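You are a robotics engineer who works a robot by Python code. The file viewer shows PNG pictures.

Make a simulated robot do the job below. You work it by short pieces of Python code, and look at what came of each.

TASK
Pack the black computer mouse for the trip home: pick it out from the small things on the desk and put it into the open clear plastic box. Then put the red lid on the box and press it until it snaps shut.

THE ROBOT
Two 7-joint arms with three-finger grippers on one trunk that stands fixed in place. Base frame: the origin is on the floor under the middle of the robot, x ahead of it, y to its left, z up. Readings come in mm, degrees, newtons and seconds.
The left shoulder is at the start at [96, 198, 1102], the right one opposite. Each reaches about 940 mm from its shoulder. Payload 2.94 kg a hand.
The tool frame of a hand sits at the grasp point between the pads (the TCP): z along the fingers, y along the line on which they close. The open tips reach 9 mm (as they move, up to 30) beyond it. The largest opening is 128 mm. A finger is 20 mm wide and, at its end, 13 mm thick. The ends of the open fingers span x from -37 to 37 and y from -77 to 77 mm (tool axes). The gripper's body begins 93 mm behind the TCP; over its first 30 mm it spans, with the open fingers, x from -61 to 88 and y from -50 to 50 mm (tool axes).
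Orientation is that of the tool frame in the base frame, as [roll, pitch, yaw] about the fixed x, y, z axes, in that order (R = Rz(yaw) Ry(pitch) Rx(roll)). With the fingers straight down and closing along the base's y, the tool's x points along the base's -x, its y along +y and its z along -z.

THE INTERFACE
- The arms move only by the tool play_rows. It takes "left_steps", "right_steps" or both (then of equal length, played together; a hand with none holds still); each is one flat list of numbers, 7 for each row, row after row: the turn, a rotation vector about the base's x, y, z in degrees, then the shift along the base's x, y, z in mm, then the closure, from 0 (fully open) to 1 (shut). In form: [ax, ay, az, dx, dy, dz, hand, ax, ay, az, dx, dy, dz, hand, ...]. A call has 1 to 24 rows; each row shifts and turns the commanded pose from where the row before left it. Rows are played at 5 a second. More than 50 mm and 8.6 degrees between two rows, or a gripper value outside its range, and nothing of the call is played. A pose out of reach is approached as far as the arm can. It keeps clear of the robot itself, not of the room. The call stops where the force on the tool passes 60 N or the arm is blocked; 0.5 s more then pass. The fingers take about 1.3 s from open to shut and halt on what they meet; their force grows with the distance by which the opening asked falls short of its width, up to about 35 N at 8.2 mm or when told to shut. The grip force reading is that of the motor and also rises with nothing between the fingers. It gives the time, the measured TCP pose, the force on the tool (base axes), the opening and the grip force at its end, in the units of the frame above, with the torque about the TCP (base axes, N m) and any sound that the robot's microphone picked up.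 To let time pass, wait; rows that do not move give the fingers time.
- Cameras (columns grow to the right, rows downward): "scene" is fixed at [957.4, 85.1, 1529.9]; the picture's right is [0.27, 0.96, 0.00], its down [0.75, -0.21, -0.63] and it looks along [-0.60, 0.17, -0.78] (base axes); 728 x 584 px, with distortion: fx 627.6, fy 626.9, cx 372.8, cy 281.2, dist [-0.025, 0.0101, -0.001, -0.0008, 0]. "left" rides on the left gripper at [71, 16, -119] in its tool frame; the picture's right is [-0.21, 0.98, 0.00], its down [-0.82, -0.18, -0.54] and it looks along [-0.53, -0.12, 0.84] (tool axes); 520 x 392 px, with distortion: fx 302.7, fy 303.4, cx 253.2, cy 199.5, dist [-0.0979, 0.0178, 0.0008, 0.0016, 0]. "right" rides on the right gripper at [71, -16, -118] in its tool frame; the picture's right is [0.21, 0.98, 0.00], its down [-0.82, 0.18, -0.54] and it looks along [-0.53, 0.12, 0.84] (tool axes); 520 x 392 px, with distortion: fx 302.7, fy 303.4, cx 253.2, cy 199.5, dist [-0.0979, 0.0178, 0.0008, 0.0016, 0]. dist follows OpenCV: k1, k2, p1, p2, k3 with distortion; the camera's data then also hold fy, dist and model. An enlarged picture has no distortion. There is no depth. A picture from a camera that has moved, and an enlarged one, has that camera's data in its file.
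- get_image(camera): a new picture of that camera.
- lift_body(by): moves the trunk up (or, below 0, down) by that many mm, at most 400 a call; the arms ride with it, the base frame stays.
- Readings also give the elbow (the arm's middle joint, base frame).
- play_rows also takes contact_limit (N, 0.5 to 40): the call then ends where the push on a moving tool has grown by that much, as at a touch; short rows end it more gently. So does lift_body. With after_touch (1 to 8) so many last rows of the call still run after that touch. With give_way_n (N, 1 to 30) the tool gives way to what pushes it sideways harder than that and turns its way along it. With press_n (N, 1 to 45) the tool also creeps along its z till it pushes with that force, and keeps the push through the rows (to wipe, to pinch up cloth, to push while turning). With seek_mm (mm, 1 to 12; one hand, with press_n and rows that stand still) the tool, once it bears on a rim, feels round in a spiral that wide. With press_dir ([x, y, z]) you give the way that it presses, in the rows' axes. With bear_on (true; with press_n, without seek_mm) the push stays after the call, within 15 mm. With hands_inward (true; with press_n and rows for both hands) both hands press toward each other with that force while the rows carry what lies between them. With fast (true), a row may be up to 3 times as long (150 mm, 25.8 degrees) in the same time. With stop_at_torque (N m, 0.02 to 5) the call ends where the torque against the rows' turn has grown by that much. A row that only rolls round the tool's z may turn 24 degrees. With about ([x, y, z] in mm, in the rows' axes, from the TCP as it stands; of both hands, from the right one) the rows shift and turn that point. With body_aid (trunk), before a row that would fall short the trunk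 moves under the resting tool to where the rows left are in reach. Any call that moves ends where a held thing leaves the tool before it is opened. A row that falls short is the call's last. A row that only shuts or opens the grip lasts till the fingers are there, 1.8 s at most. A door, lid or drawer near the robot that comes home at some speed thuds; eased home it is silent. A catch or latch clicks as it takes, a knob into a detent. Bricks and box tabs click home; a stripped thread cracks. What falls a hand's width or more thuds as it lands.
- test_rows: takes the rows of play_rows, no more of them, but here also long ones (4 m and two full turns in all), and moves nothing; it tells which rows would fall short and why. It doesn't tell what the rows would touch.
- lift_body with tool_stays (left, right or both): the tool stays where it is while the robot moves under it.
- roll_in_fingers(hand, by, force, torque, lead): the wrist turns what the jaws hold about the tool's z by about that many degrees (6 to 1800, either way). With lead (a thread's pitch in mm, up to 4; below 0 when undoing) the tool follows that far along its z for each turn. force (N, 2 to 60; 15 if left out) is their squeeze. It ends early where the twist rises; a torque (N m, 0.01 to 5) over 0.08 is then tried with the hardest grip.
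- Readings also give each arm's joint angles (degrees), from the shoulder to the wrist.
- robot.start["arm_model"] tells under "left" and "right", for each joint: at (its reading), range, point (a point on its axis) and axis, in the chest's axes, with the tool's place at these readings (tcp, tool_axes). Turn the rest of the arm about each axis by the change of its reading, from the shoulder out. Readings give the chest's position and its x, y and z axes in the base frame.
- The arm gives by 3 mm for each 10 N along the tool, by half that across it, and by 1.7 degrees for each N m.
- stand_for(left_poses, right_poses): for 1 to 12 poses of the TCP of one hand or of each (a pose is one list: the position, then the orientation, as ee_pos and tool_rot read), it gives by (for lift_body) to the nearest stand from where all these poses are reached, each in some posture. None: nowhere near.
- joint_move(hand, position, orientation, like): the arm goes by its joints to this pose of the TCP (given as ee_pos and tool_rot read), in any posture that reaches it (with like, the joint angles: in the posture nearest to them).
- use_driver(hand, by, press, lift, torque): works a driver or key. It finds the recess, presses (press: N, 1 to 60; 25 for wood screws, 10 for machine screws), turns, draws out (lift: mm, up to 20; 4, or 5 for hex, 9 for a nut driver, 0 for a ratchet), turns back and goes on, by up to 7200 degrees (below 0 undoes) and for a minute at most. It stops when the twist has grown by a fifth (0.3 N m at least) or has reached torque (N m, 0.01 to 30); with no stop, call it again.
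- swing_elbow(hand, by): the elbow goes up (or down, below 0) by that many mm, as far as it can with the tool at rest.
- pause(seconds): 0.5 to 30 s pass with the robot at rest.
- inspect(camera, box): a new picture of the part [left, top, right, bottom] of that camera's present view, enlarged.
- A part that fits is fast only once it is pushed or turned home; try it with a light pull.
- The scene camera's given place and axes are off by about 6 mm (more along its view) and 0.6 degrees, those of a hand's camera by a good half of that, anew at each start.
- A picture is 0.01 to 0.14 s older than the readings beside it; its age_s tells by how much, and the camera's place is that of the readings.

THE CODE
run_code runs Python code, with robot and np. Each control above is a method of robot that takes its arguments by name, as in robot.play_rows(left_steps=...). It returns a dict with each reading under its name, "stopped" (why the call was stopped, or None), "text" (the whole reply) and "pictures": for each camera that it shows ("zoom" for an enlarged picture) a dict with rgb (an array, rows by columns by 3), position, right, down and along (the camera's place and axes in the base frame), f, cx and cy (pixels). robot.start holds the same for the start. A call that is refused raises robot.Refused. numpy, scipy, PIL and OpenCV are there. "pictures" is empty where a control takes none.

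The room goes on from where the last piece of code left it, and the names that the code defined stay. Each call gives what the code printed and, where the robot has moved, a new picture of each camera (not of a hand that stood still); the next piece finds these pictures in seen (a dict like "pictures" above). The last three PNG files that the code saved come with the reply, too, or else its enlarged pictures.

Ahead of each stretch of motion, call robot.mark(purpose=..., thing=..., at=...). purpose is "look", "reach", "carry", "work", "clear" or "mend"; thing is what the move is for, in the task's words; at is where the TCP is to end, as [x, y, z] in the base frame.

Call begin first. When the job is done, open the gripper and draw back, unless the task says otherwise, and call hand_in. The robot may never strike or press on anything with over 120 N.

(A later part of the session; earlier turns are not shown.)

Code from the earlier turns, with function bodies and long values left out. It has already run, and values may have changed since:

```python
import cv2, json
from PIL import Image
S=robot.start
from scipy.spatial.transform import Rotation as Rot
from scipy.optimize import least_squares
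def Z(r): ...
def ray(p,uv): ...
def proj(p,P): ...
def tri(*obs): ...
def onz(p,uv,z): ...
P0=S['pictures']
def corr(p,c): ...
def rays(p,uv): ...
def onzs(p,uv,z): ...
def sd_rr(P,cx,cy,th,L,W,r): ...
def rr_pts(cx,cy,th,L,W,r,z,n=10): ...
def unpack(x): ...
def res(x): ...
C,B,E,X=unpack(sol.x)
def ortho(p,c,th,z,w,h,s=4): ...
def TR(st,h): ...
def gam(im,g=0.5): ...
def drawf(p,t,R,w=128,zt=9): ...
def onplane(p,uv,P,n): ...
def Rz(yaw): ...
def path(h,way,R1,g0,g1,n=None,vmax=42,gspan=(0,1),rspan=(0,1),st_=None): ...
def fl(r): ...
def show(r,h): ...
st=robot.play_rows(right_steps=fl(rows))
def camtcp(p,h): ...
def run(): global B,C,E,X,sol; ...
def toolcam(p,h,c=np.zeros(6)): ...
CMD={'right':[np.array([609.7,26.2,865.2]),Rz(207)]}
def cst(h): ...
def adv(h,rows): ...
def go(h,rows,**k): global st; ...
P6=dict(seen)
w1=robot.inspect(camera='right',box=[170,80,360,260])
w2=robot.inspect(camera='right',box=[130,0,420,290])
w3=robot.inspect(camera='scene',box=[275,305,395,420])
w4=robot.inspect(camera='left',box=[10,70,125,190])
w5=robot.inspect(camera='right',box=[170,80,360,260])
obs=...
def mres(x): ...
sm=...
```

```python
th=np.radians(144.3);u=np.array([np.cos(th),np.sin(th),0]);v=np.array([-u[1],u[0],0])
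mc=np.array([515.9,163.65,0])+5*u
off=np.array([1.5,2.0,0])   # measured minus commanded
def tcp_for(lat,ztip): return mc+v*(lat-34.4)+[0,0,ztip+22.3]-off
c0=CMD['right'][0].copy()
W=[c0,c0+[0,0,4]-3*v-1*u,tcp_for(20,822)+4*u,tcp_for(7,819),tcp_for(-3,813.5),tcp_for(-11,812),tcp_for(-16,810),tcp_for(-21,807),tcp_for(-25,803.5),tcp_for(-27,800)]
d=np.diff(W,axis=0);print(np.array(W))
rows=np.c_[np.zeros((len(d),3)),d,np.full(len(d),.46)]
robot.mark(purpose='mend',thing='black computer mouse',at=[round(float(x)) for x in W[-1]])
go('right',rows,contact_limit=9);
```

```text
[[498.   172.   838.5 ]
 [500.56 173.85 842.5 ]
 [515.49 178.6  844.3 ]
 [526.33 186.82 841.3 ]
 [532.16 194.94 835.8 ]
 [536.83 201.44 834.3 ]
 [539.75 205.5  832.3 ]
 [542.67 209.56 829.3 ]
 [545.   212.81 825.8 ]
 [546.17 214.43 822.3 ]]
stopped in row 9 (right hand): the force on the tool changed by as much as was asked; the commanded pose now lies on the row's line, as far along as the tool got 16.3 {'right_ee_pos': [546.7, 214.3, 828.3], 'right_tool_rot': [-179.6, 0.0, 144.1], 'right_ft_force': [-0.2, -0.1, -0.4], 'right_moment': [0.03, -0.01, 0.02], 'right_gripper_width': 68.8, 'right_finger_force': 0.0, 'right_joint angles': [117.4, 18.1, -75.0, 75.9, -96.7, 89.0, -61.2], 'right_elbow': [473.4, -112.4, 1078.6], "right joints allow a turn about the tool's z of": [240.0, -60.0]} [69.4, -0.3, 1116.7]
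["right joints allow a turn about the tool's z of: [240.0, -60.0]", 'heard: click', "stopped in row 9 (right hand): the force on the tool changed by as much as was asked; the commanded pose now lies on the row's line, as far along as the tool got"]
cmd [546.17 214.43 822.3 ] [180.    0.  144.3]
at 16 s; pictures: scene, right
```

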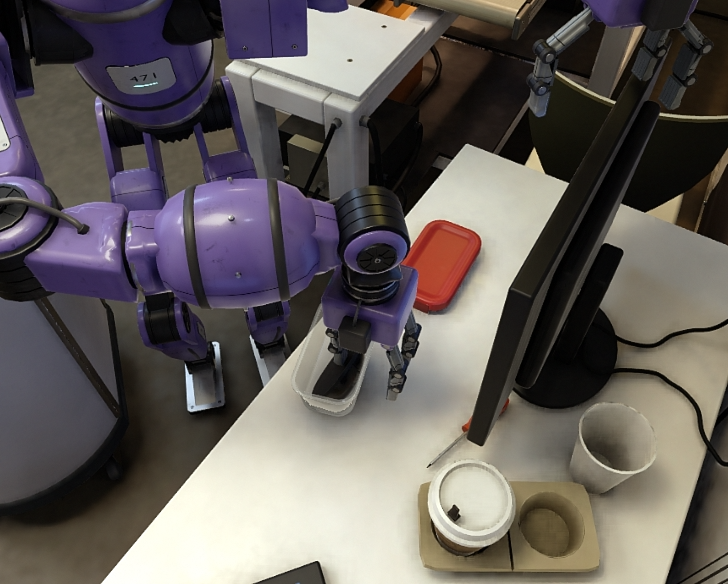

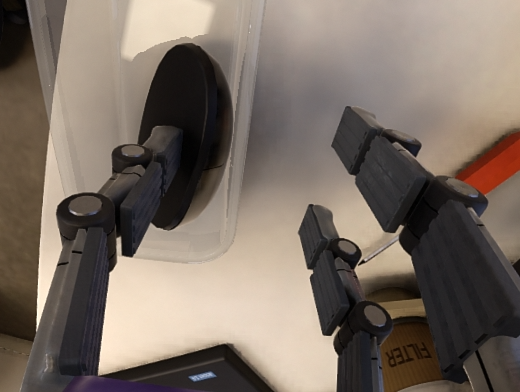

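```python
st7=st;P7=dict(seen)
CMD['right'][0]=np.array([544.6,212.3,826.5])
w1=robot.inspect(camera='right',box=[80,30,290,250])
w2=robot.inspect(camera='right',box=[10,0,300,290])
w3=robot.inspect(camera='scene',box=[280,305,400,425])
w4=robot.inspect(camera='left',box=[15,75,130,195])
Image.fromarray(np.hstack([gam(Z(w1)['rgb'],.6),gam(Z(w2)['rgb'],.8)])).save('m.png')
Image.fromarray(gam(Z(w3)['rgb'],.7)).save('g1.png')
Image.fromarray(cv2.resize(gam(Z(w4)['rgb'],.7),None,fx=2,fy=2,interpolation=cv2.INTER_CUBIC)).save('g2.png')
print(camtcp(P7['right'],'right'))
```

```text
(array([547.03, 215.32, 829.45]), array([-179.73,    0.02,  144.15]))
at 16 s; pictures: m.png, g1.png, g2.png
```

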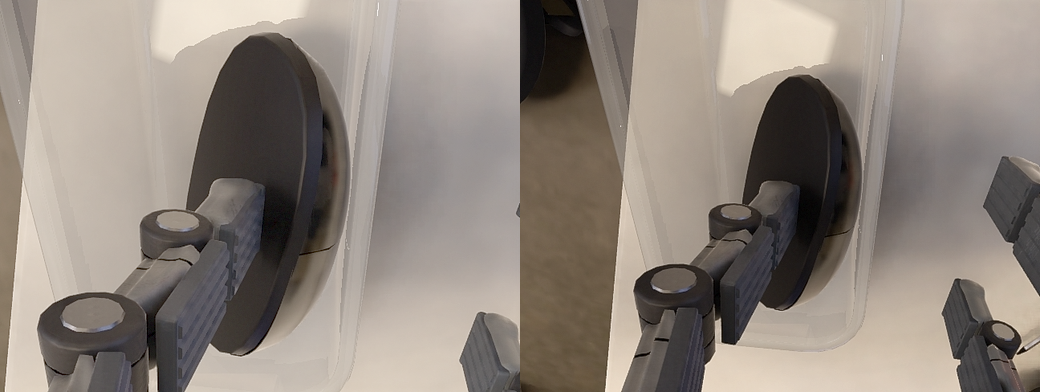

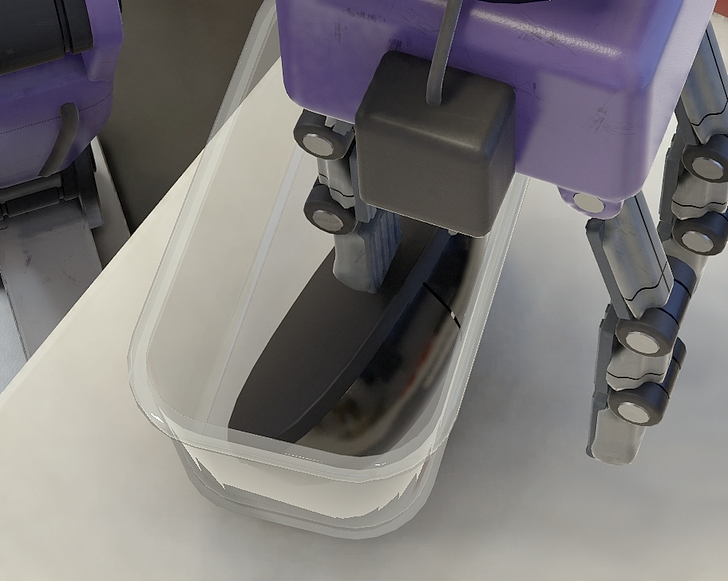

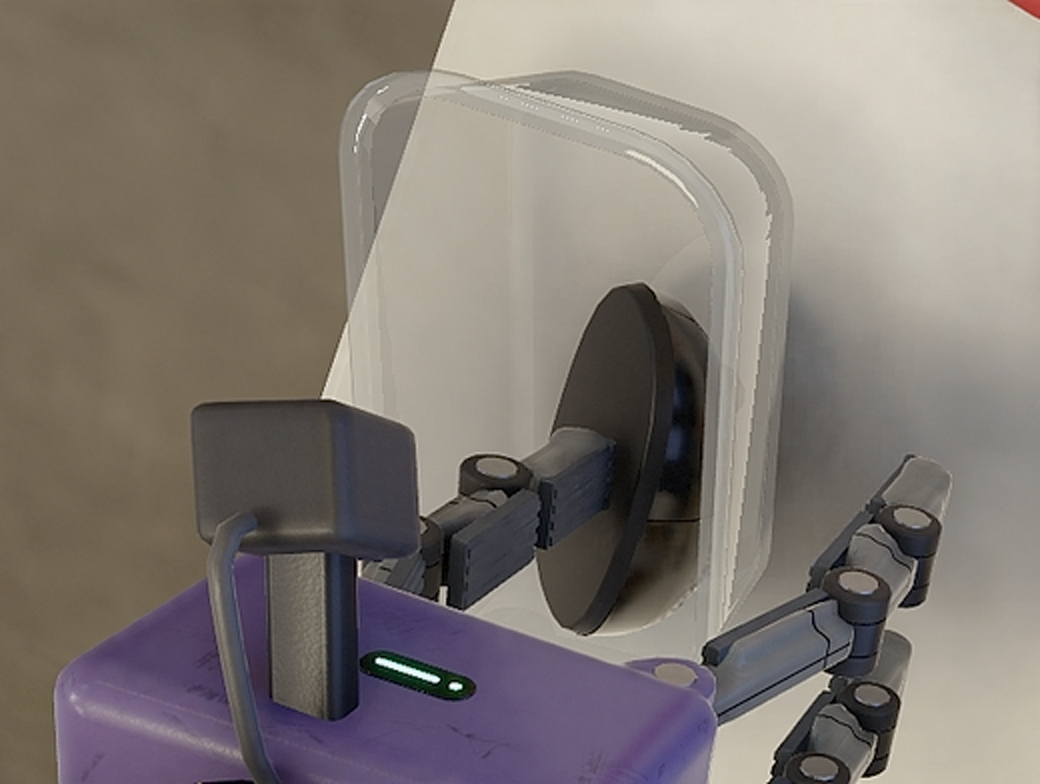

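```python
obs=[(corr(Z(w1),C['r']),[(266,33),(246,38),(225,56),(210,86),(198,130),(189,180),(187,205),(283,48),(298,80),(306,130),(304,180),(293,240),(272,300),(252,342),(232,355),(216,342)]),
(corr(Z(w3),C['s']),[(332,251),(300,293),(265,345),(240,392),(228,425),(275,432),(315,392),(355,345),(395,288),(430,234)]),
(corr(Z(w4),C['l']),np.array([(615,287),(597,308),(580,345),(563,395),(553,430),(536,560),(545,600),(560,628),(578,630),(600,590),(625,520),(645,440),(655,380),(650,330),(635,295)])/2)]
def fitm(x0):
    sm=least_squares(mres,x0,jac=lambda x:np.stack([(mres(x+e*1e-2)-mres(x-e*1e-2))/2e-2 for e in np.eye(10)],1))
    mres(sm.x);print(sm.x,sm.cost,mres.Q[mres.Q[:,2].argmax()],mres.Q[:,2].min());return sm.x
M2=fitm([520,170,790,-40,-5,135,52,29,2.5,0.0])
rim2=[(corr(Z(w3),C['s']),[(128,365),(133,395),(150,420),(175,439),(260,462),(350,481),(380,482),(410,468),(435,442),(470,360),(500,265),(160,260),(215,130),(255,25)]),
(corr(Z(w4),C['l']),np.array([(339,150),(345,110),(375,80),(420,70),(470,78),(345,250),(742,255),(725,195),(690,152),(655,131),(738,400),(728,550)])/2),
(corr(Z(w2),C['r']),[(368,60),(358,180),(347,300),(335,335),(305,350),(260,346),(28,10),(60,100),(90,185)])]
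def fitb(rim2,x0):
    f=lambda x:np.concatenate([sd_rr(onzs(p,uv,x[3]),*x[:3],*B[3:6]) for p,uv in rim2])
    s=least_squares(f,x0,loss='soft_l1');print(s.x,s.fun.round(1));return s.x
B2=fitb(rim2,[508,180,146,812])
print('thumb',tri((corr(Z(w1),C['r']),(262,185)),(corr(Z(w4),C['l']),(612/2,441/2))),tri((corr(Z(w1),C['r']),(262,245)),(corr(Z(w3),C['s']),(376,293)),(corr(Z(w4),C['l']),(609/2,508/2))))
```

```text
[521.59 172.47 794.4  -50.78  -4.58 133.76  52.37  31.16   2.55  -0.05] 25.317358516970476 [527.16 194.38 818.94] 769.1190209756661
[506.17 178.2  148.87 811.99] [-0.6 -0.4 -0.4  0.   0.2  0.1  0.9 -0.1 -1.5 -1.  -0.7  0.2 -1.2 -1.2 -0.1 -0.4 -1.3 -1.8 -1.3 -0.1 -0.   1.   1.4  0.7  0.8  0.5 -2.9 -1.4  0.3  0.4  0.2
 -1.4 11.6  9.8  7.7]
thumb (array([514.1, 191.7, 811.3]), [1.2, 1.2]) (array([531.9, 178.5, 805.6]), [1.9, 0.3, 1.7])
at 16 s; pictures: none, as the robot has not moved
```

```python
kn={128.1:[(26,161),None,None,None,(421,287),(450,373)],89.8:[(101,150),(41,207),(430,147),(498,203),(371,256),(404,327)],
68.8:[(130,150),(85,205),(401,135),(457,187),(347,247),(376,315)],60.2:[(145,153),(105,206),(387,132),(440,182),(337,244),(361,312)]}
def kpos(g,w):
    dl,L,y0,z0,dz,hx=g;y=w/2+dl;z=z0+np.sqrt(L*L-(y-y0)**2)-np.sqrt(L*L-(30+dl-y0)**2)
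    return np.array([[hx,-y,z],[hx,-y,z-dz],[27+hx,y,z],[27+hx,y,z-dz],[-27+hx,y,z],[-27+hx,y,z-dz]])
def kres(x):
    q=toolcam(P0['right'],'right',x[:6]);r=list(x[:6]/[2.5,2.5,3.5,.3,.3,.3])+[(x[11]-11)/.5,(x[9]+10)/2]
    for w,uv in kn.items():
        pr=proj(q,kpos(x[6:],w))
        for a_,b_ in zip(pr,uv):
            if b_ is not None: r+=list((a_-b_)/1.0)
    return np.array(r)
sk=least_squares(kres,np.r_[np.zeros(6),12,65,25,-10,35,11],loss='soft_l1');print(sk.x,sk.fun.round(1))
print(toolcam(P0['right'],'right',sk.x[:6])['position'],toolcam(P0['right'],'right',C['r'])['position'])
G=sk.x[6:]
for w in (128,115,100,90,69,60,40,26,14,0): print(w,kpos(G,w)[0])
im=np.ascontiguousarray(P7['right']['rgb']).copy();im=cv2.resize(gam(im,.7),None,fx=2,fy=2)
for q in proj(toolcam(P0['right'],'right',sk.x[:6]),kpos(G,68.8)): cv2.circle(im,(int(q[0]*2+.5),int(q[1]*2+.5)),2,(0,255,0),-1)
Image.fromarray(im).save('m.png')
```

```text
[  1.89   4.82   5.84   0.45  -0.23  -0.04  13.76  62.38  30.56 -10.06  37.37  11.09] [ 0.8  1.9  1.7  1.5 -0.8 -0.1  0.2 -0.  -1.4 -2.6  0.9 -0.5 20.1 -0.9 -0.5  0.3  0.4  0.2  0.3 -0.1  0.1 -0.2 -0.5 -0.1 -1.3  1.1  2.5  1.   1.9  0.6 -0.8
  1.4 -0.4  0.2 -0.3 -0.8 -3.6  0.2 -0.4 -1.1 -1.1  0.2  1.6  0.7  0.8  0.1  0.4 -0.8 -0.4 -0.7]
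[  64.35  -12.62 -115.71] [  66.84  -17.16 -114.94]
128 [ 11.09 -77.76 -30.24]
115 [ 11.09 -71.26 -23.75]
100 [ 11.09 -63.76 -18.21]
90 [ 11.09 -58.76 -15.38]
69 [ 11.09 -48.26 -11.21]
60 [ 11.09 -43.76 -10.06]
40 [ 11.09 -33.76  -8.72]
26 [ 11.09 -26.76  -8.76]
14 [ 11.09 -20.76  -9.42]
0 [ 11.09 -13.76 -10.95]
at 16 s; pictures: m.png
```

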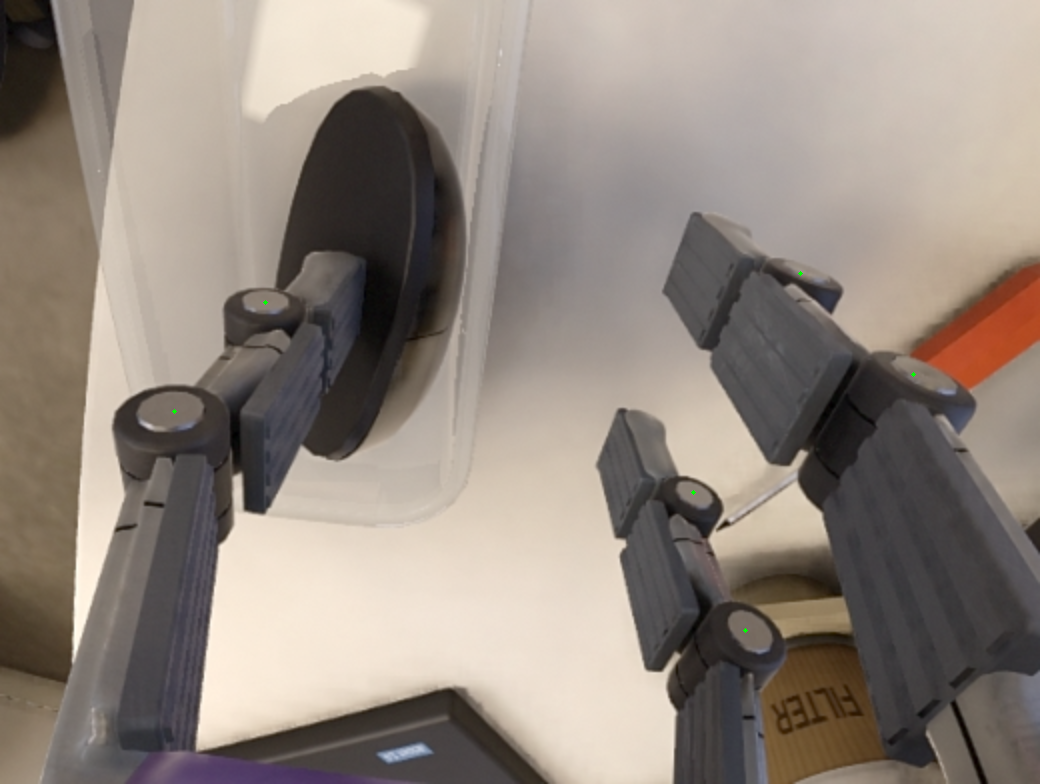

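```python
def tipz(w): return kpos(G,w)[0,2]+38.7
def uv_(deg):
    t=np.radians(deg);return np.array([np.cos(t),np.sin(t),0]),np.array([-np.sin(t),np.cos(t),0])
ub,vb=uv_(148.9)
T0=CMD['right'][0]+uv_(144.3)[1]*68.8/2-[0,0,tipz(68.8)]
def trows(seq,yaw0):
    rows=[];p=CMD['right'][0].copy();y=yaw0
    for a_,z_,w,yaw in seq:
        T=T0+vb*(a_+14.6)+[0,0,z_-806]
        q=T-uv_(yaw)[1]*w/2+[0,0,tipz(w)]
        rows.append([0,0,yaw-y,*(q-p),1-w/128]);p=q;y=yaw
    return np.array(rows)
rows=trows([(-14.6,810,60,145.3),(-15,813,50,146.5),(-16,815,40,147.7),(-17,815,32,148.5),(-19,814,28,148.9)],144.3);print(rows)
robot.mark(purpose='mend',thing='black computer mouse',at=[round(float(x)) for x in CMD['right'][0]+rows[:,3:6].sum(0)])
go('right',rows,contact_limit=6);
def look3(br,bs=[280,305,400,425],bl=[15,75,130,195]):
    global w1,w3,w4
    w1=robot.inspect(camera='right',box=br);w3=robot.inspect(camera='scene',box=bs);w4=robot.inspect(camera='left',box=bl)
    Image.fromarray(gam(Z(w1)['rgb'],.6)).save('m.png')
    Image.fromarray(gam(Z(w3)['rgb'],.7)).save('g1.png')
    Image.fromarray(cv2.resize(gam(Z(w4)['rgb'],.7),None,fx=2,fy=2,interpolation=cv2.INTER_CUBIC)).save('g2.png')
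look3([130,30,340,250])
```

```text
[[ 0.    0.    1.   -3.   -3.27  5.12  0.53]
 [ 0.    0.    1.2  -3.07 -3.47  3.87  0.61]
 [ 0.    0.    1.2  -2.59 -3.09  2.46  0.69]
 [ 0.    0.    0.8  -1.81 -2.41  0.08  0.75]
 [ 0.    0.    0.4  -0.1   0.06 -1.06  0.78]]
None 17.7 {'right_ee_pos': [534.5, 202.2, 839.2], 'right_tool_rot': [179.8, 0.1, 148.8], 'right_ft_force': [0.0, 0.2, -0.8], 'right_moment': [0.02, 0.02, 0.03], 'right_gripper_width': 28.0, 'right_finger_force': 0.1, 'right_joint angles': [117.5, 20.9, -74.6, 81.4, -96.3, 89.6, -63.1], 'right_elbow': [475.1, -133.0, 1081.8], "right joints allow a turn about the tool's z of": [240.0, -60.0]} [69.6, -0.2, 1116.7]
["right joints allow a turn about the tool's z of: [240.0, -60.0]"]
cmd [534.03 200.12 836.97] [180.    0.  148.9]
at 18 s; pictures: scene, right, m.png, g1.png, g2.png
```

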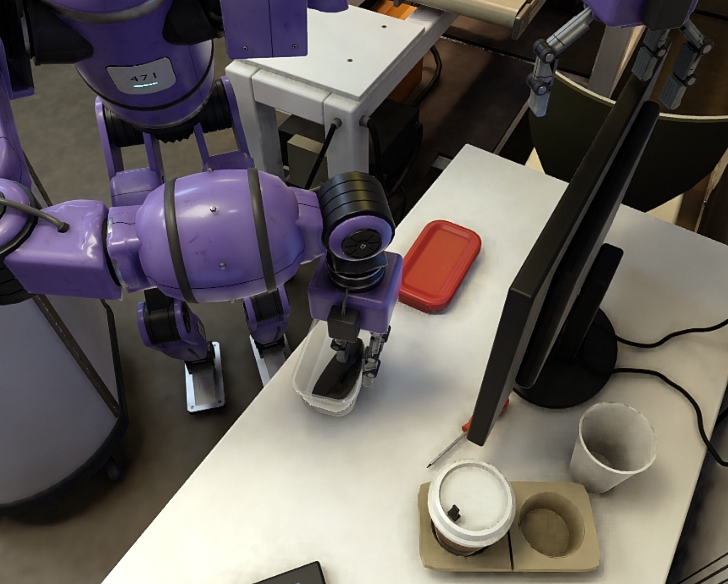

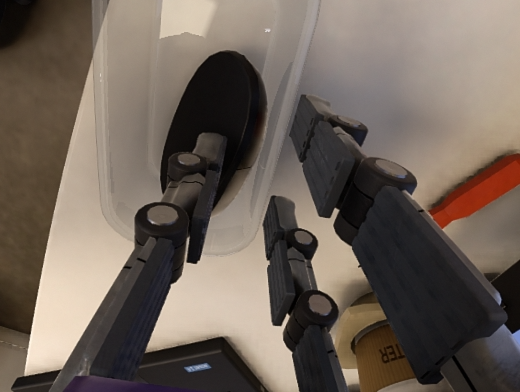

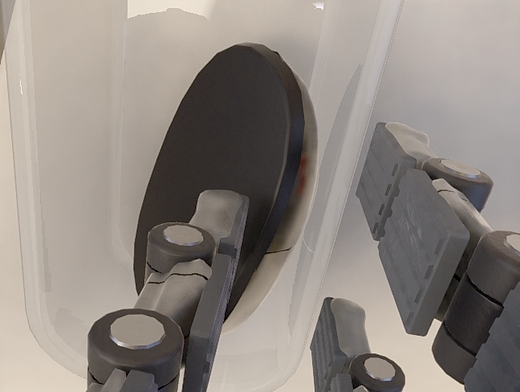

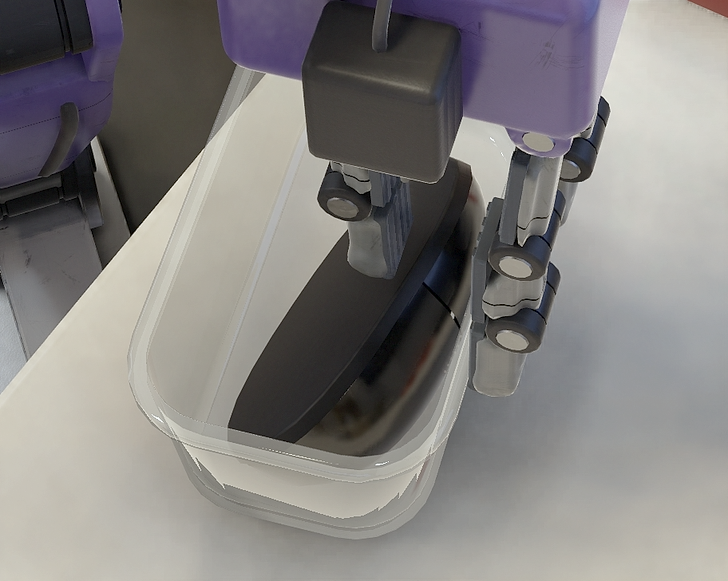

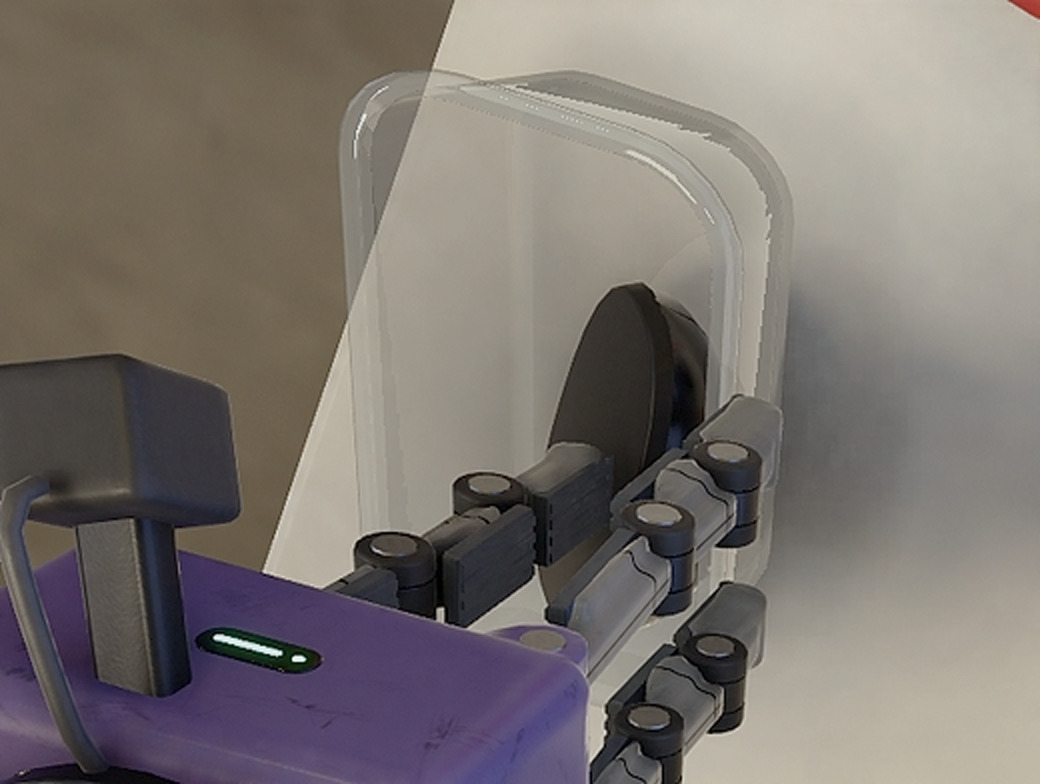

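```python
rows=trows([(-21.5,811,28,148.9),(-24,810.3,25,148.9),(-27,809.3,21,148.9),(-29,808,19,148.9),(-31,806.3,17,148.9),(-33,804.3,15,148.9),(-34,802,14,148.9),(-35,800,14,148.9)],148.9)
rows[:,6]=1-np.array([28,22,22,18,14,14,14,14])/128
print(rows)
robot.mark(purpose='mend',thing='black computer mouse',at=[round(float(x)) for x in CMD['right'][0]+rows[:,3:6].sum(0)])
go('right',rows,contact_limit=7);look3([130,30,340,250])
```

```text
[[ 0.    0.    0.    1.29  2.14 -3.    0.78]
 [ 0.    0.    0.    0.52  0.86 -0.79  0.83]
 [ 0.    0.    0.    0.52  0.86 -1.17  0.83]
 [ 0.    0.    0.    0.52  0.86 -1.41  0.86]
 [ 0.    0.    0.    0.52  0.86 -1.83  0.89]
 [ 0.    0.    0.    0.52  0.86 -2.14  0.89]
 [ 0.    0.    0.    0.26  0.43 -2.38  0.89]
 [ 0.    0.    0.    0.52  0.86 -2.    0.89]]
None 19.8 {'right_ee_pos': [540.8, 210.5, 823.9], 'right_tool_rot': [179.9, 0.2, 148.7], 'right_ft_force': [-0.6, -0.3, -0.7], 'right_moment': [0.01, -0.01, -0.01], 'right_gripper_width': 14.0, 'right_finger_force': 0.0, 'right_joint angles': [116.8, 19.0, -75.5, 78.2, -97.2, 88.4, -64.5], 'right_elbow': [478.2, -120.0, 1072.6], "right joints allow a turn about the tool's z of": [240.0, -80.0]} [69.5, -0.2, 1116.7]
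["right joints allow a turn about the tool's z of: [240.0, -80.0]"]
cmd [538.68 207.83 822.26] [180.    0.  148.9]
at 20 s; pictures: scene, right, m.png, g1.png, g2.png
```

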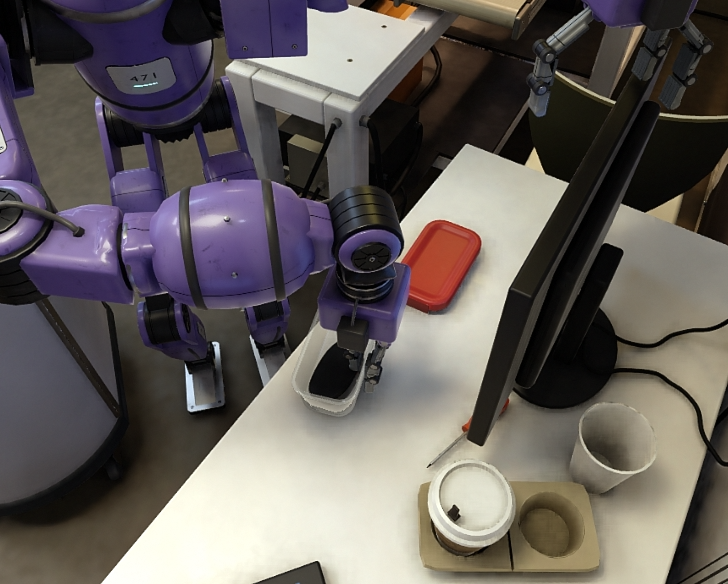

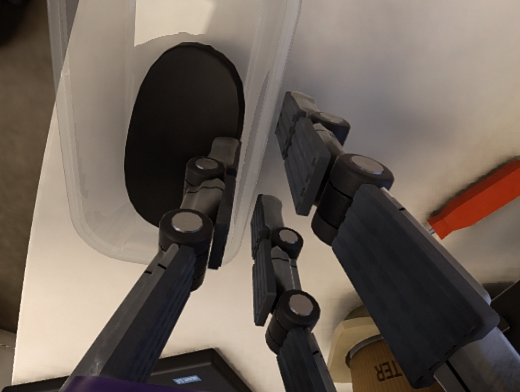

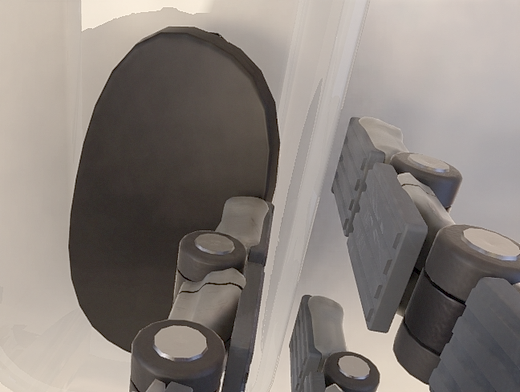

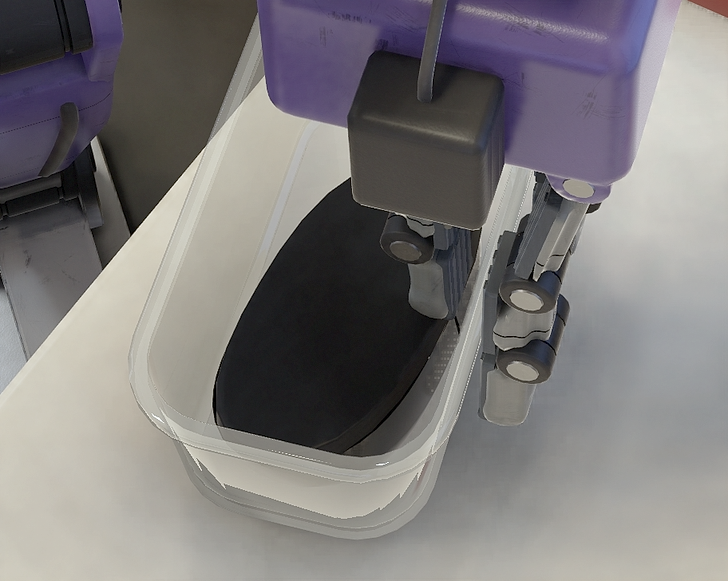

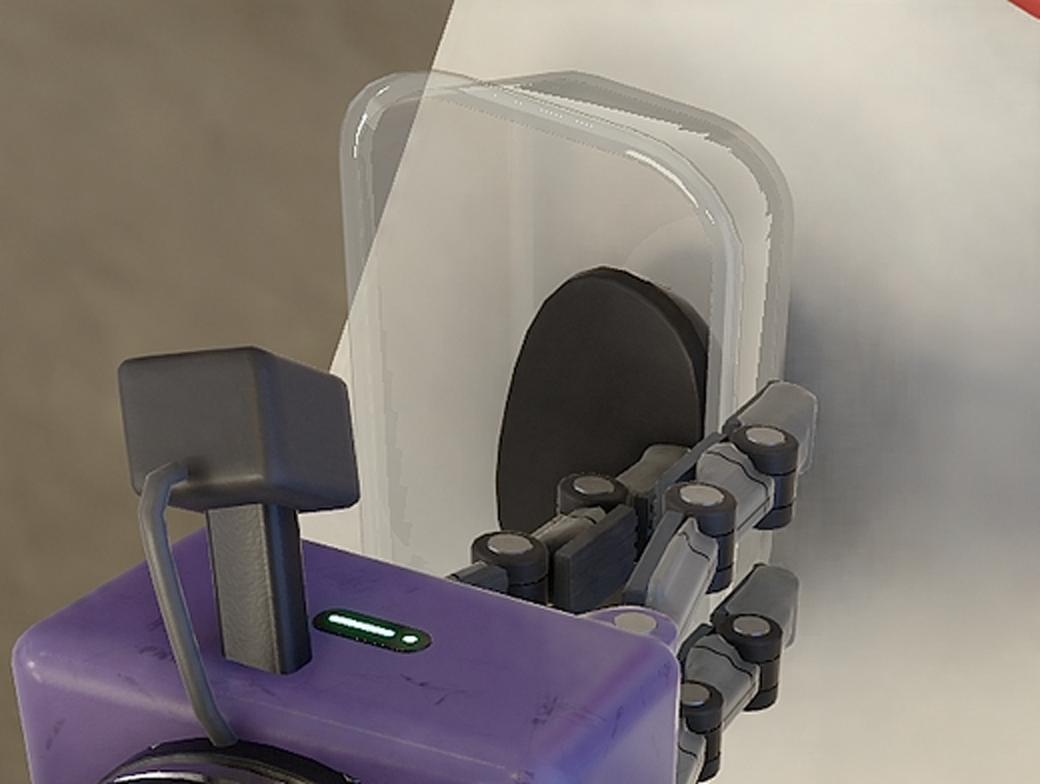

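```python
st8=st;P8=dict(seen);W8=(w1,w3,w4)
obs=[(corr(Z(w1),C['r']),[(168,29),(138,44),(112,72),(95,104),(81,150),(72,205),(69,250),(74,290),(92,326),(118,347),(200,42),(235,66),(258,105),(266,160)]),
(corr(Z(w3),C['s']),[(348,180),(315,207),(285,243),(255,292),(230,342),(218,385),(220,420),(335,435),(375,397),(410,355)]),
(corr(Z(w4),C['l']),np.array([(598,270),(570,279),(543,303),(520,345),(503,402),(496,460),(500,520),(630,282),(665,325),(690,385)])/2)]
M3=fitm([520,170,790,-10,-5,140,52,29,2.5,0.0])
CMD['left']=[(np.array(S['left_ee_pos'])+camtcp(P0['left'],'left')[0])/2,Rz(180)]
print(CMD['left'][0],st['left_ee_pos'])
for nm,rw in {'a':[0,0,0,-70,-63,0,0, 0,0,-45,-40,-42,-250,0, 0,0,0,0,0,-100,0],
 'b':[0,0,0,-20,-115,0,0, 0,0,-45,-90,10,-250,0, 0,0,0,0,0,-100,0],
 'c':[0,0,0,-115,-20,0,0, 0,0,-45,5,-85,-250,0, 0,0,0,0,0,-100,0],
 'd':[0,0,0,-70,-63,0,0, 0,0,0,-40,-42,-150,0,0,0,-45,0,0,-100,0, 0,0,0,0,0,-100,0],
 'e':[0,0,0,-70,-63,0,0, 0,0,135,-40,-42,-250,0, 0,0,0,0,0,-100,0]}.items():
    print(nm,robot.test_rows(left_steps=rw)['text'])
```

```text
[522.85 171.45 793.16 -22.04   0.32 139.04  52.81  30.16   2.36  -0.02] 10.452735291406583 [545.17 189.09 804.5 ] 781.8392290930487
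[ 481.3   482.7  1131.55] [481.7, 482.9, 1130.5]
a left hand would fall short: row 1, 2 (row 1: joint 6 at its end (1 is at the shoulder); short by 90.0 mm and 0.0 degrees; another posture of the arm reaches the last pose; with body_aid the robot looks for a place from which the rows are in reach)
b every row is in reach
c left hand would fall short: row 1 (row 1: joint 6 at its end (1 is at the shoulder); short by 114.0 mm and 0.0 degrees; another posture of the arm reaches the last pose; with body_aid the robot looks for a place from which the rows are in reach)
d left hand would fall short: row 1, 2 (row 1: joint 6 at its end (1 is at the shoulder); short by 90.0 mm and 0.0 degrees; another posture of the arm reaches the last pose; with body_aid the robot looks for a place from which the rows are in reach)
e left hand would fall short: row 1, 2 (row 1: joint 6 at its end (1 is at the shoulder); short by 90.0 mm and 0.0 degrees; another posture of the arm reaches the last pose; with body_aid the robot looks for a place from which the rows are in reach)
at 20 s; pictures: scene
```

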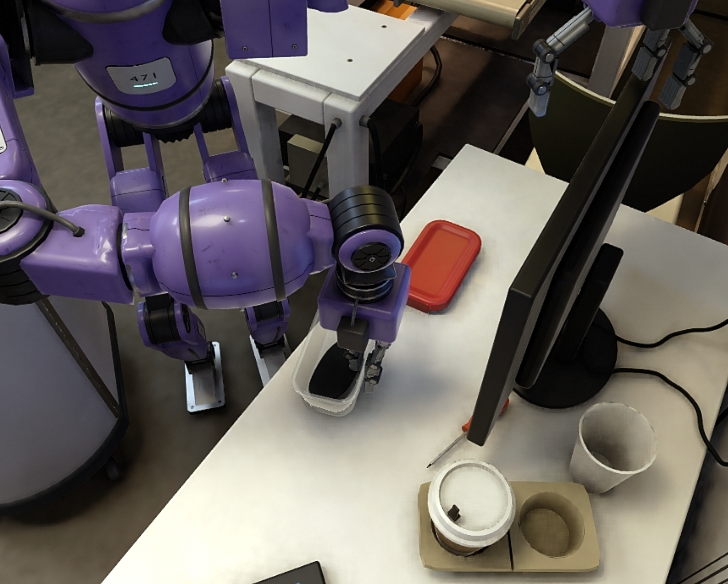

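```python
robot.mark(purpose='mend',thing='black computer mouse',at=[539,208,818])
go('right',[[0,0,0,0,0,-2,1-14/128],[0,0,0,0,0,-2,1-14/128]],contact_limit=4)
if st['stopped']: CMD['right'][0]=np.array(st['right_ee_pos'])-[1.5,2.2,1.7]
c=CMD['right'][0]
rows=path('right',[c+[0,0,90],c+[0,0,140],[535,60,1040],[535,-35,1080]],Rz(180),1-14/128,1-14/128,n=15,rspan=(0.2,1),st_=cst('right'))
print(np.c_[c+np.cumsum(rows[:,3:6],0),rows[:,2]])
tt=robot.test_rows(right_steps=fl(rows))['text'];print(tt)
if 'every row' in tt:
    robot.mark(purpose='clear',thing='clear plastic box',at=[535,-35,1080])
    go('right',rows)
```

```text
None 20.6 {'right_ee_pos': [539.5, 209.8, 819.0], 'right_tool_rot': [179.9, 0.2, 148.7], 'right_ft_force': [-0.2, 0.7, 0.5], 'right_moment': [0.01, -0.01, 0.0], 'right_gripper_width': 14.0, 'right_finger_force': 0.0, 'right_joint angles': [116.5, 19.1, -75.7, 78.3, -97.4, 88.1, -64.5], 'right_elbow': [477.2, -122.8, 1073.9], "right joints allow a turn about the tool's z of": [240.0, -100.0]} [69.6, -0.2, 1116.7]
["right joints allow a turn about the tool's z of: [240.0, -100.0]"]
cmd [538.68 207.83 818.26] [180.    0.  148.9]
[[ 538.68  207.82  823.17    0.  ]
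 [ 538.68  207.74  836.98    0.  ]
 [ 538.66  206.89  858.31    0.  ]
 [ 538.56  203.05  885.54    0.61]
 [ 538.32  192.48  915.99    1.69]
 [ 537.9   173.19  945.97    2.56]
 [ 537.35  147.01  973.16    3.2 ]
 [ 536.78  116.97  997.17    3.64]
 [ 536.23   85.57 1018.17    3.85]
 [ 535.76   54.76 1036.28    3.85]
 [ 535.4    26.25 1051.46    3.64]
 [ 535.16    1.56 1063.61    3.2 ]
 [ 535.04  -17.83 1072.54    2.56]
 [ 535.    -30.48 1078.08    1.69]
 [ 535.    -35.   1080.      0.61]]
right hand would fall short: row 11, 12, 13, 14, 15 (row 11: the arm would meet the robot's body; short by 22.0 mm and 3.0 degrees; the last pose is in reach with the trunk moved by 50.0 mm; with body_aid the robot looks for a place from which the rows are in reach)
at 21 s; pictures: scene, right
```

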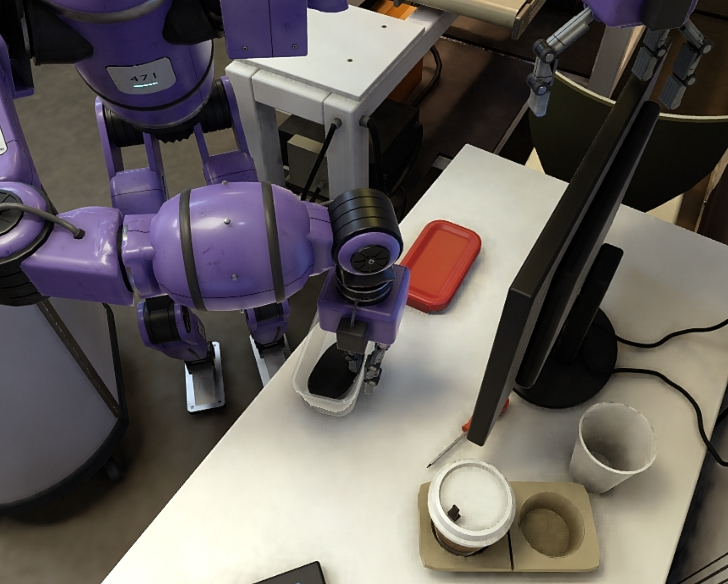

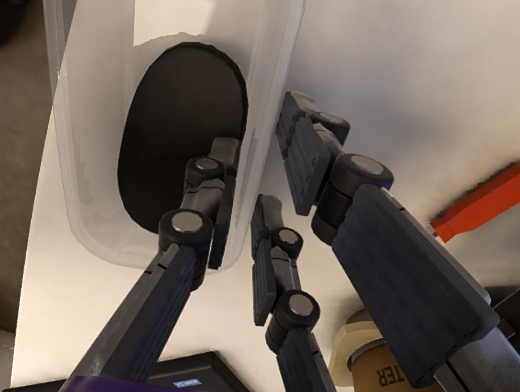

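```python
def simcam(h,t,R):
    q=toolcam(P0[h],h);R=R.as_matrix();q['position']=np.array(t)+R@q['position']
    for k in ('right','down','along'): q[k]=R@q[k]
    return q
rimP=rr_pts(*B2[:3],*B[3:6],812,4)
ims=[]
for goal,yaw in [([545,-20,1030],180),([560,-25,1050],185),([560,-30,1000],195),([580,-20,1070],190),([550,-20,1000],185),([570,-10,1040],190)]:
    rw=path('right',[c+[0,0,90],c+[0,0,120],[goal[0],60,goal[2]-60],goal],Rz(yaw),1-14/128,0,n=15,rspan=(0.2,1),gspan=(.3,1),st_=cst('right'))
    print(goal,yaw,robot.test_rows(right_steps=fl(rw))['text'][:150])
    im=np.ascontiguousarray(P0['right']['rgb']).copy()
    cv2.polylines(im,[proj(simcam('right',goal,Rz(yaw)),rimP).astype(np.int32)],True,(0,255,0),2);ims.append(cv2.resize(im,None,fx=.6,fy=.6))
Image.fromarray(np.vstack([np.hstack(ims[:3]),np.hstack(ims[3:])])).save('m.png')
```

```text
[545, -20, 1030] 180 every row is in reach
[560, -25, 1050] 185 every row is in reach
[560, -30, 1000] 195 every row is in reach
[580, -20, 1070] 190 right hand would fall short: row 12, 13, 14, 15 (row 12: the arm would meet the robot's body; short by 14.0 mm and 2.0 degrees; the last pose is in re
[550, -20, 1000] 185 every row is in reach
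[570, -10, 1040] 190 every row is in reach
at 21 s; pictures: scene, m.png
```

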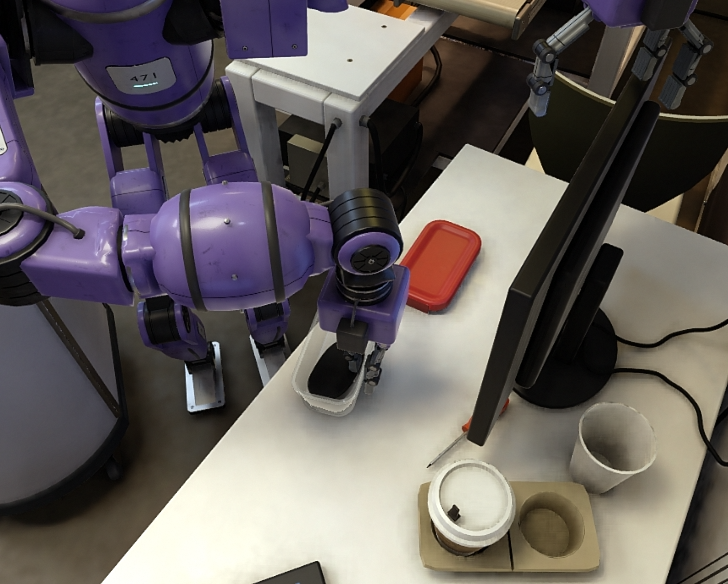

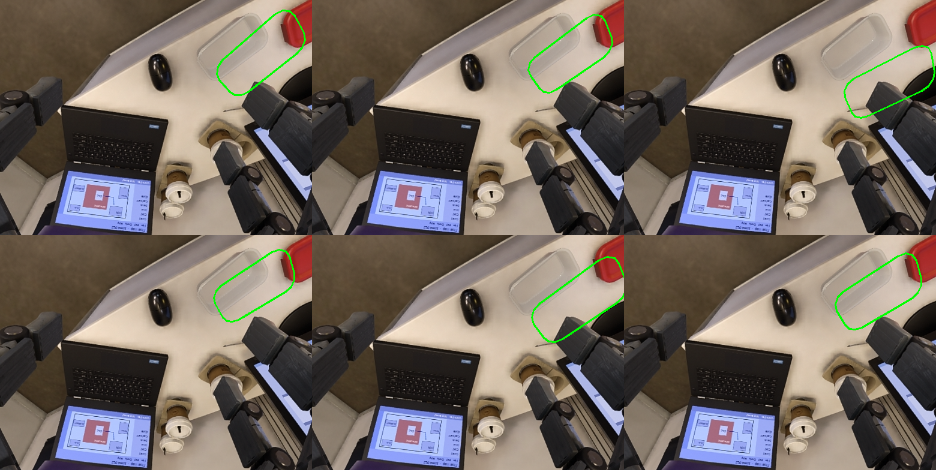

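```python
goal=[560,-25,1040]
rows=path('right',[c+[0,0,90],c+[0,0,120],[goal[0],60,goal[2]-60],goal],Rz(186),1-14/128,0,n=15,rspan=(0.2,1),gspan=(.25,.9),st_=cst('right'))
tt=robot.test_rows(right_steps=fl(rows))['text'];print(tt)
if 'every row' in tt:
    robot.mark(purpose='clear',thing='clear plastic box',at=goal)
    go('right',rows);show(st,'left');st9=st
    look3([350,10,515,180],[280,295,400,420],[20,70,125,190])
```

```text
every row is in reach
None 23.9 {'right_ee_pos': [560.5, -23.2, 1041.1], 'right_tool_rot': [-180.0, 0.2, -174.2], 'right_ft_force': [0.8, 0.1, -0.8], 'right_moment': [-0.04, -0.01, 0.02], 'right_gripper_width': 127.7, 'right_finger_force': 0.0, 'right_joint angles': [122.4, 54.4, -58.4, 100.3, -79.7, 107.0, -109.9], 'right_elbow': [453.5, -326.4, 1177.4], "right joints allow a turn about the tool's z of": [0.0, -60.0]} [69.6, -0.1, 1117.0]
["right joints allow a turn about the tool's z of: [0.0, -60.0]"]
cmd [ 560.  -25. 1040.] [ 180.    0. -174.]
None 23.9 {'left_ee_pos': [481.8, 482.9, 1130.4], 'left_tool_rot': [179.9, 0.0, 179.9], 'left_ft_force': [0.2, 0.4, 0.4], 'left_moment': [-0.01, 0.02, -0.01], 'left_gripper_width': 128.1, 'left_finger_force': 0.1, 'left_joint angles': [27.0, 109.4, 33.2, 87.6, 107.1, -115.0, 15.1], 'left_elbow': [184.3, 532.8, 1220.6]} [69.6, -0.1, 1117.0]
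["right joints allow a turn about the tool's z of: [0.0, -60.0]"]
at 24 s; pictures: scene, right, m.png, g1.png, g2.png
```

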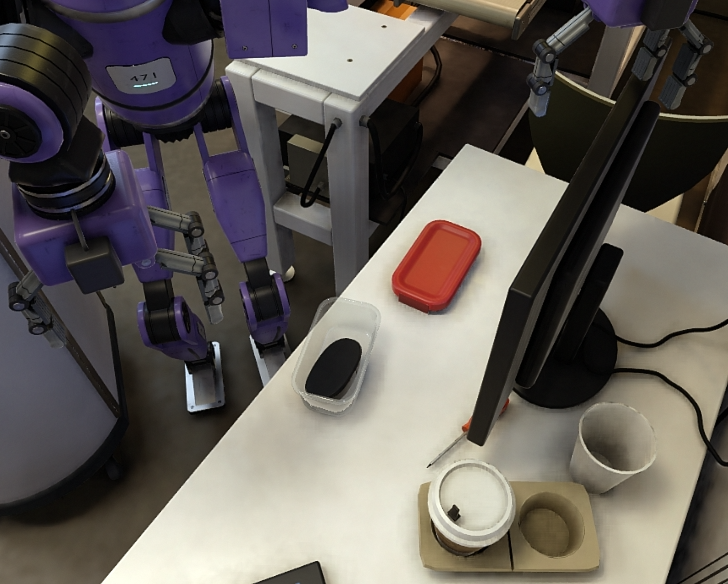

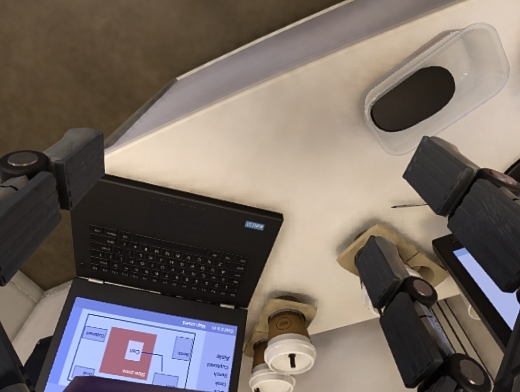

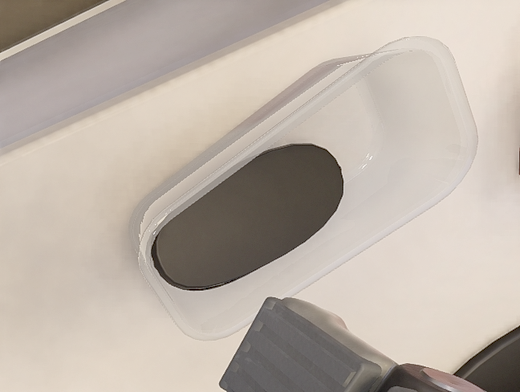

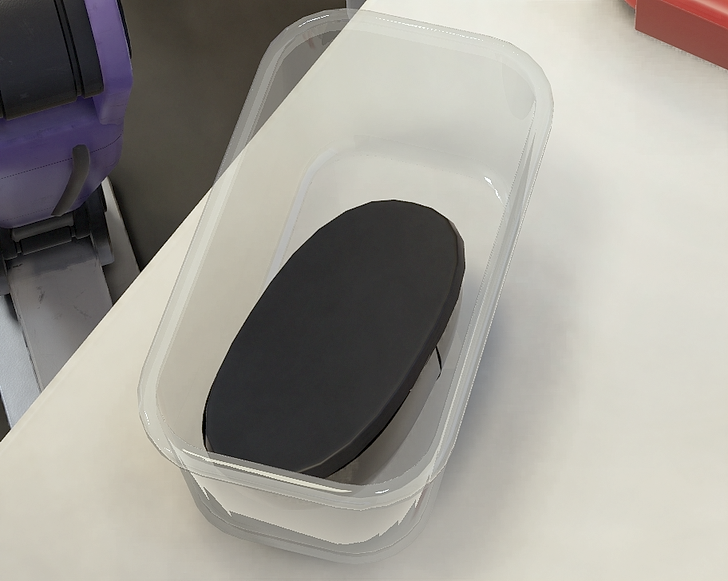

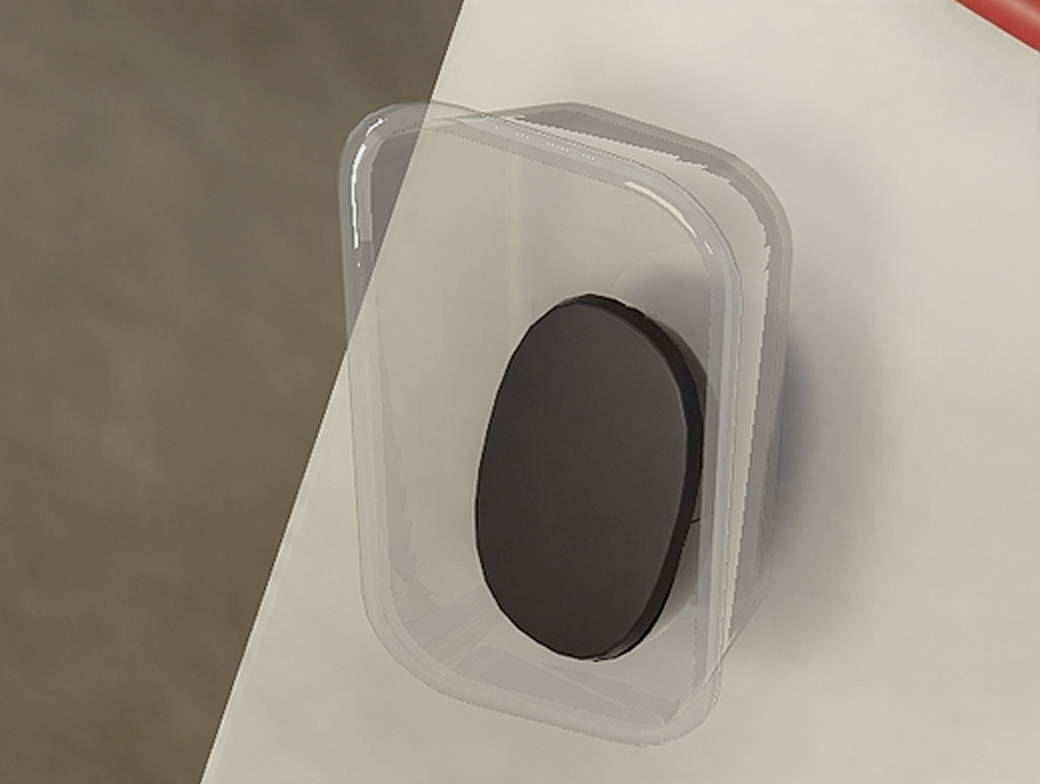

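```python
W9=(w1,w3,w4);P9=dict(seen)
obs=[(corr(Z(w1),C['r']),[(300,145),(325,152),(342,175),(341,198),(322,227),(285,255),(240,277),(205,287),(172,282),(158,260),(160,233),(200,200),(240,170),(270,150)]),
(corr(Z(w3),C['s']),[(395,200),(360,207),(325,227),(285,266),(250,315),(220,370),(207,410),(210,447),(305,468),(345,445),(385,400),(425,335),(450,285),(457,245),(447,220),(425,206)]),
(corr(Z(w4),C['l']),np.array([(585,304),(550,312),(520,345),(495,400),(480,470),(478,530),(490,590),(520,635),(575,657),(615,650),(645,605),(672,530),(686,460),(683,400),(660,350),(625,318)])/2)]
M4=fitm([520,170,790,-10,-5,140,52,29,2.5,0.0])
rim9={'s':[(345,9),(300,20),(270,43),(253,80),(215,185),(180,280),(150,355),(138,395),(143,428),(160,452),(185,469),(270,492),(355,511),(385,510),(415,494),(440,470),(470,395),(505,275),(540,160),(553,110),(545,75),(525,53),(498,38),(430,23)],
'l':(np.array([(420,102),(385,107),(355,130),(339,170),(343,260),(355,450),(366,605),(385,650),(425,687),(530,718),(635,744),(680,741),(710,718),(722,660),(732,480),(743,300),(730,235),(700,195),(660,166),(560,134)])/2).tolist(),
'r':[(415,36),(445,45),(460,78),(477,130),(472,168),(450,197),(380,243),(310,290),(235,335),(205,340),(178,326),(155,295),(140,262)]}
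B2=fitb([(corr(Z(w),C[k]),rim9[k]) for k,w in zip('rsl',W9)],[508,180,146,812])
c=CMD['left'][0]
handP=np.array([[x,y,z] for x in(-38,38) for y in(-88,88) for z in(9,-70)]+[[x,y,z] for x in(-85,95) for y in(-55,55) for z in(-93,-180)]+[[65*np.cos(a_),65*np.sin(a_),-240] for a_ in np.arange(0,6.3,.5)])
def monclear(c,R,rows):
    o=[]
    for r in rows:
        c=c+r[3:6];R=Rot.from_rotvec(r[:3],degrees=True)*R;Q=c+R.apply(handP)
        o.append([*c,np.maximum(698-Q@[.745,.667,0],Q[:,2]-1103).min()])
    return np.array(o)
goal=[373,376,862]
rowsL=path('left',[c+[-15,-130,3],c+[-30,-170,0],[378,366,1050],goal],Rz(134.7),0,0,n=16,rspan=(0.15,1),st_=cst('left'))
print(monclear(c,CMD['left'][1],rowsL));print(robot.test_rows(left_steps=fl(rowsL)+[0,0,0,0,0,-85,0, 0,0,0,0,0,90,0, 0,0,14,133,-198,0,0, 0,0,0,0,0,-50,0])['text'])
```

```text
[522.67 167.69 792.69 -15.38   3.49 138.8   51.81  27.99   2.52   0.03] 18.377159650243698 [558.4  168.91 801.02] 784.1214190599652
[507.13 178.97 148.86 812.97] [ 0.8  0.2 -0.2 -0.1  0.6  0.9  0.7  2.   0.5 -1.2 -1.   0.  -0.4 -0.   0.3  0.7  0.5 -0.2 -0.6 -0.2  0.1  0.4  0.3  0.2  0.5  0.7  1.1 -0.2 -0.8 -0.6 -0.9
 -0.8 -1.  -0.8 -0.7 -0.1  0.1 -1.1 -0.8 -0.8 -0.2  0.  -0.2 -0.3  0.9  1.4 -0.4 -0.6  0.   0.   0.2  0.   0.1  1.4  1.6  1.3  0.5]
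[[ 480.77  478.2  1131.65   19.65]
 [ 479.23  465.47 1131.91   19.91]
 [ 476.56  445.72 1132.13   20.13]
 [ 472.28  420.23 1131.74   19.74]
 [ 464.95  390.72 1128.87   16.87]
 [ 450.84  362.38 1117.29   28.74]
 [ 430.71  349.93 1090.33   50.24]
 [ 413.29  350.94 1057.02   61.12]
 [ 399.74  356.05 1022.25   67.  ]
 [ 389.6   361.78  987.66   70.64]
 [ 382.44  366.81  954.67   73.21]
 [ 377.78  370.67  924.7    75.24]
 [ 375.06  373.32  899.13   76.93]
 [ 373.69  374.92  879.32   78.29]
 [ 373.14  375.75  866.53   79.2 ]
 [ 373.    376.    862.     79.54]]
left hand would fall short: row 19 (row 19: the arm would meet the robot's body; short by 50.0 mm and 3.0 degrees; another posture of the arm reaches the last pose; with body_aid the robot looks for a place from which the rows are in reach)
at 24 s; pictures: scene
```

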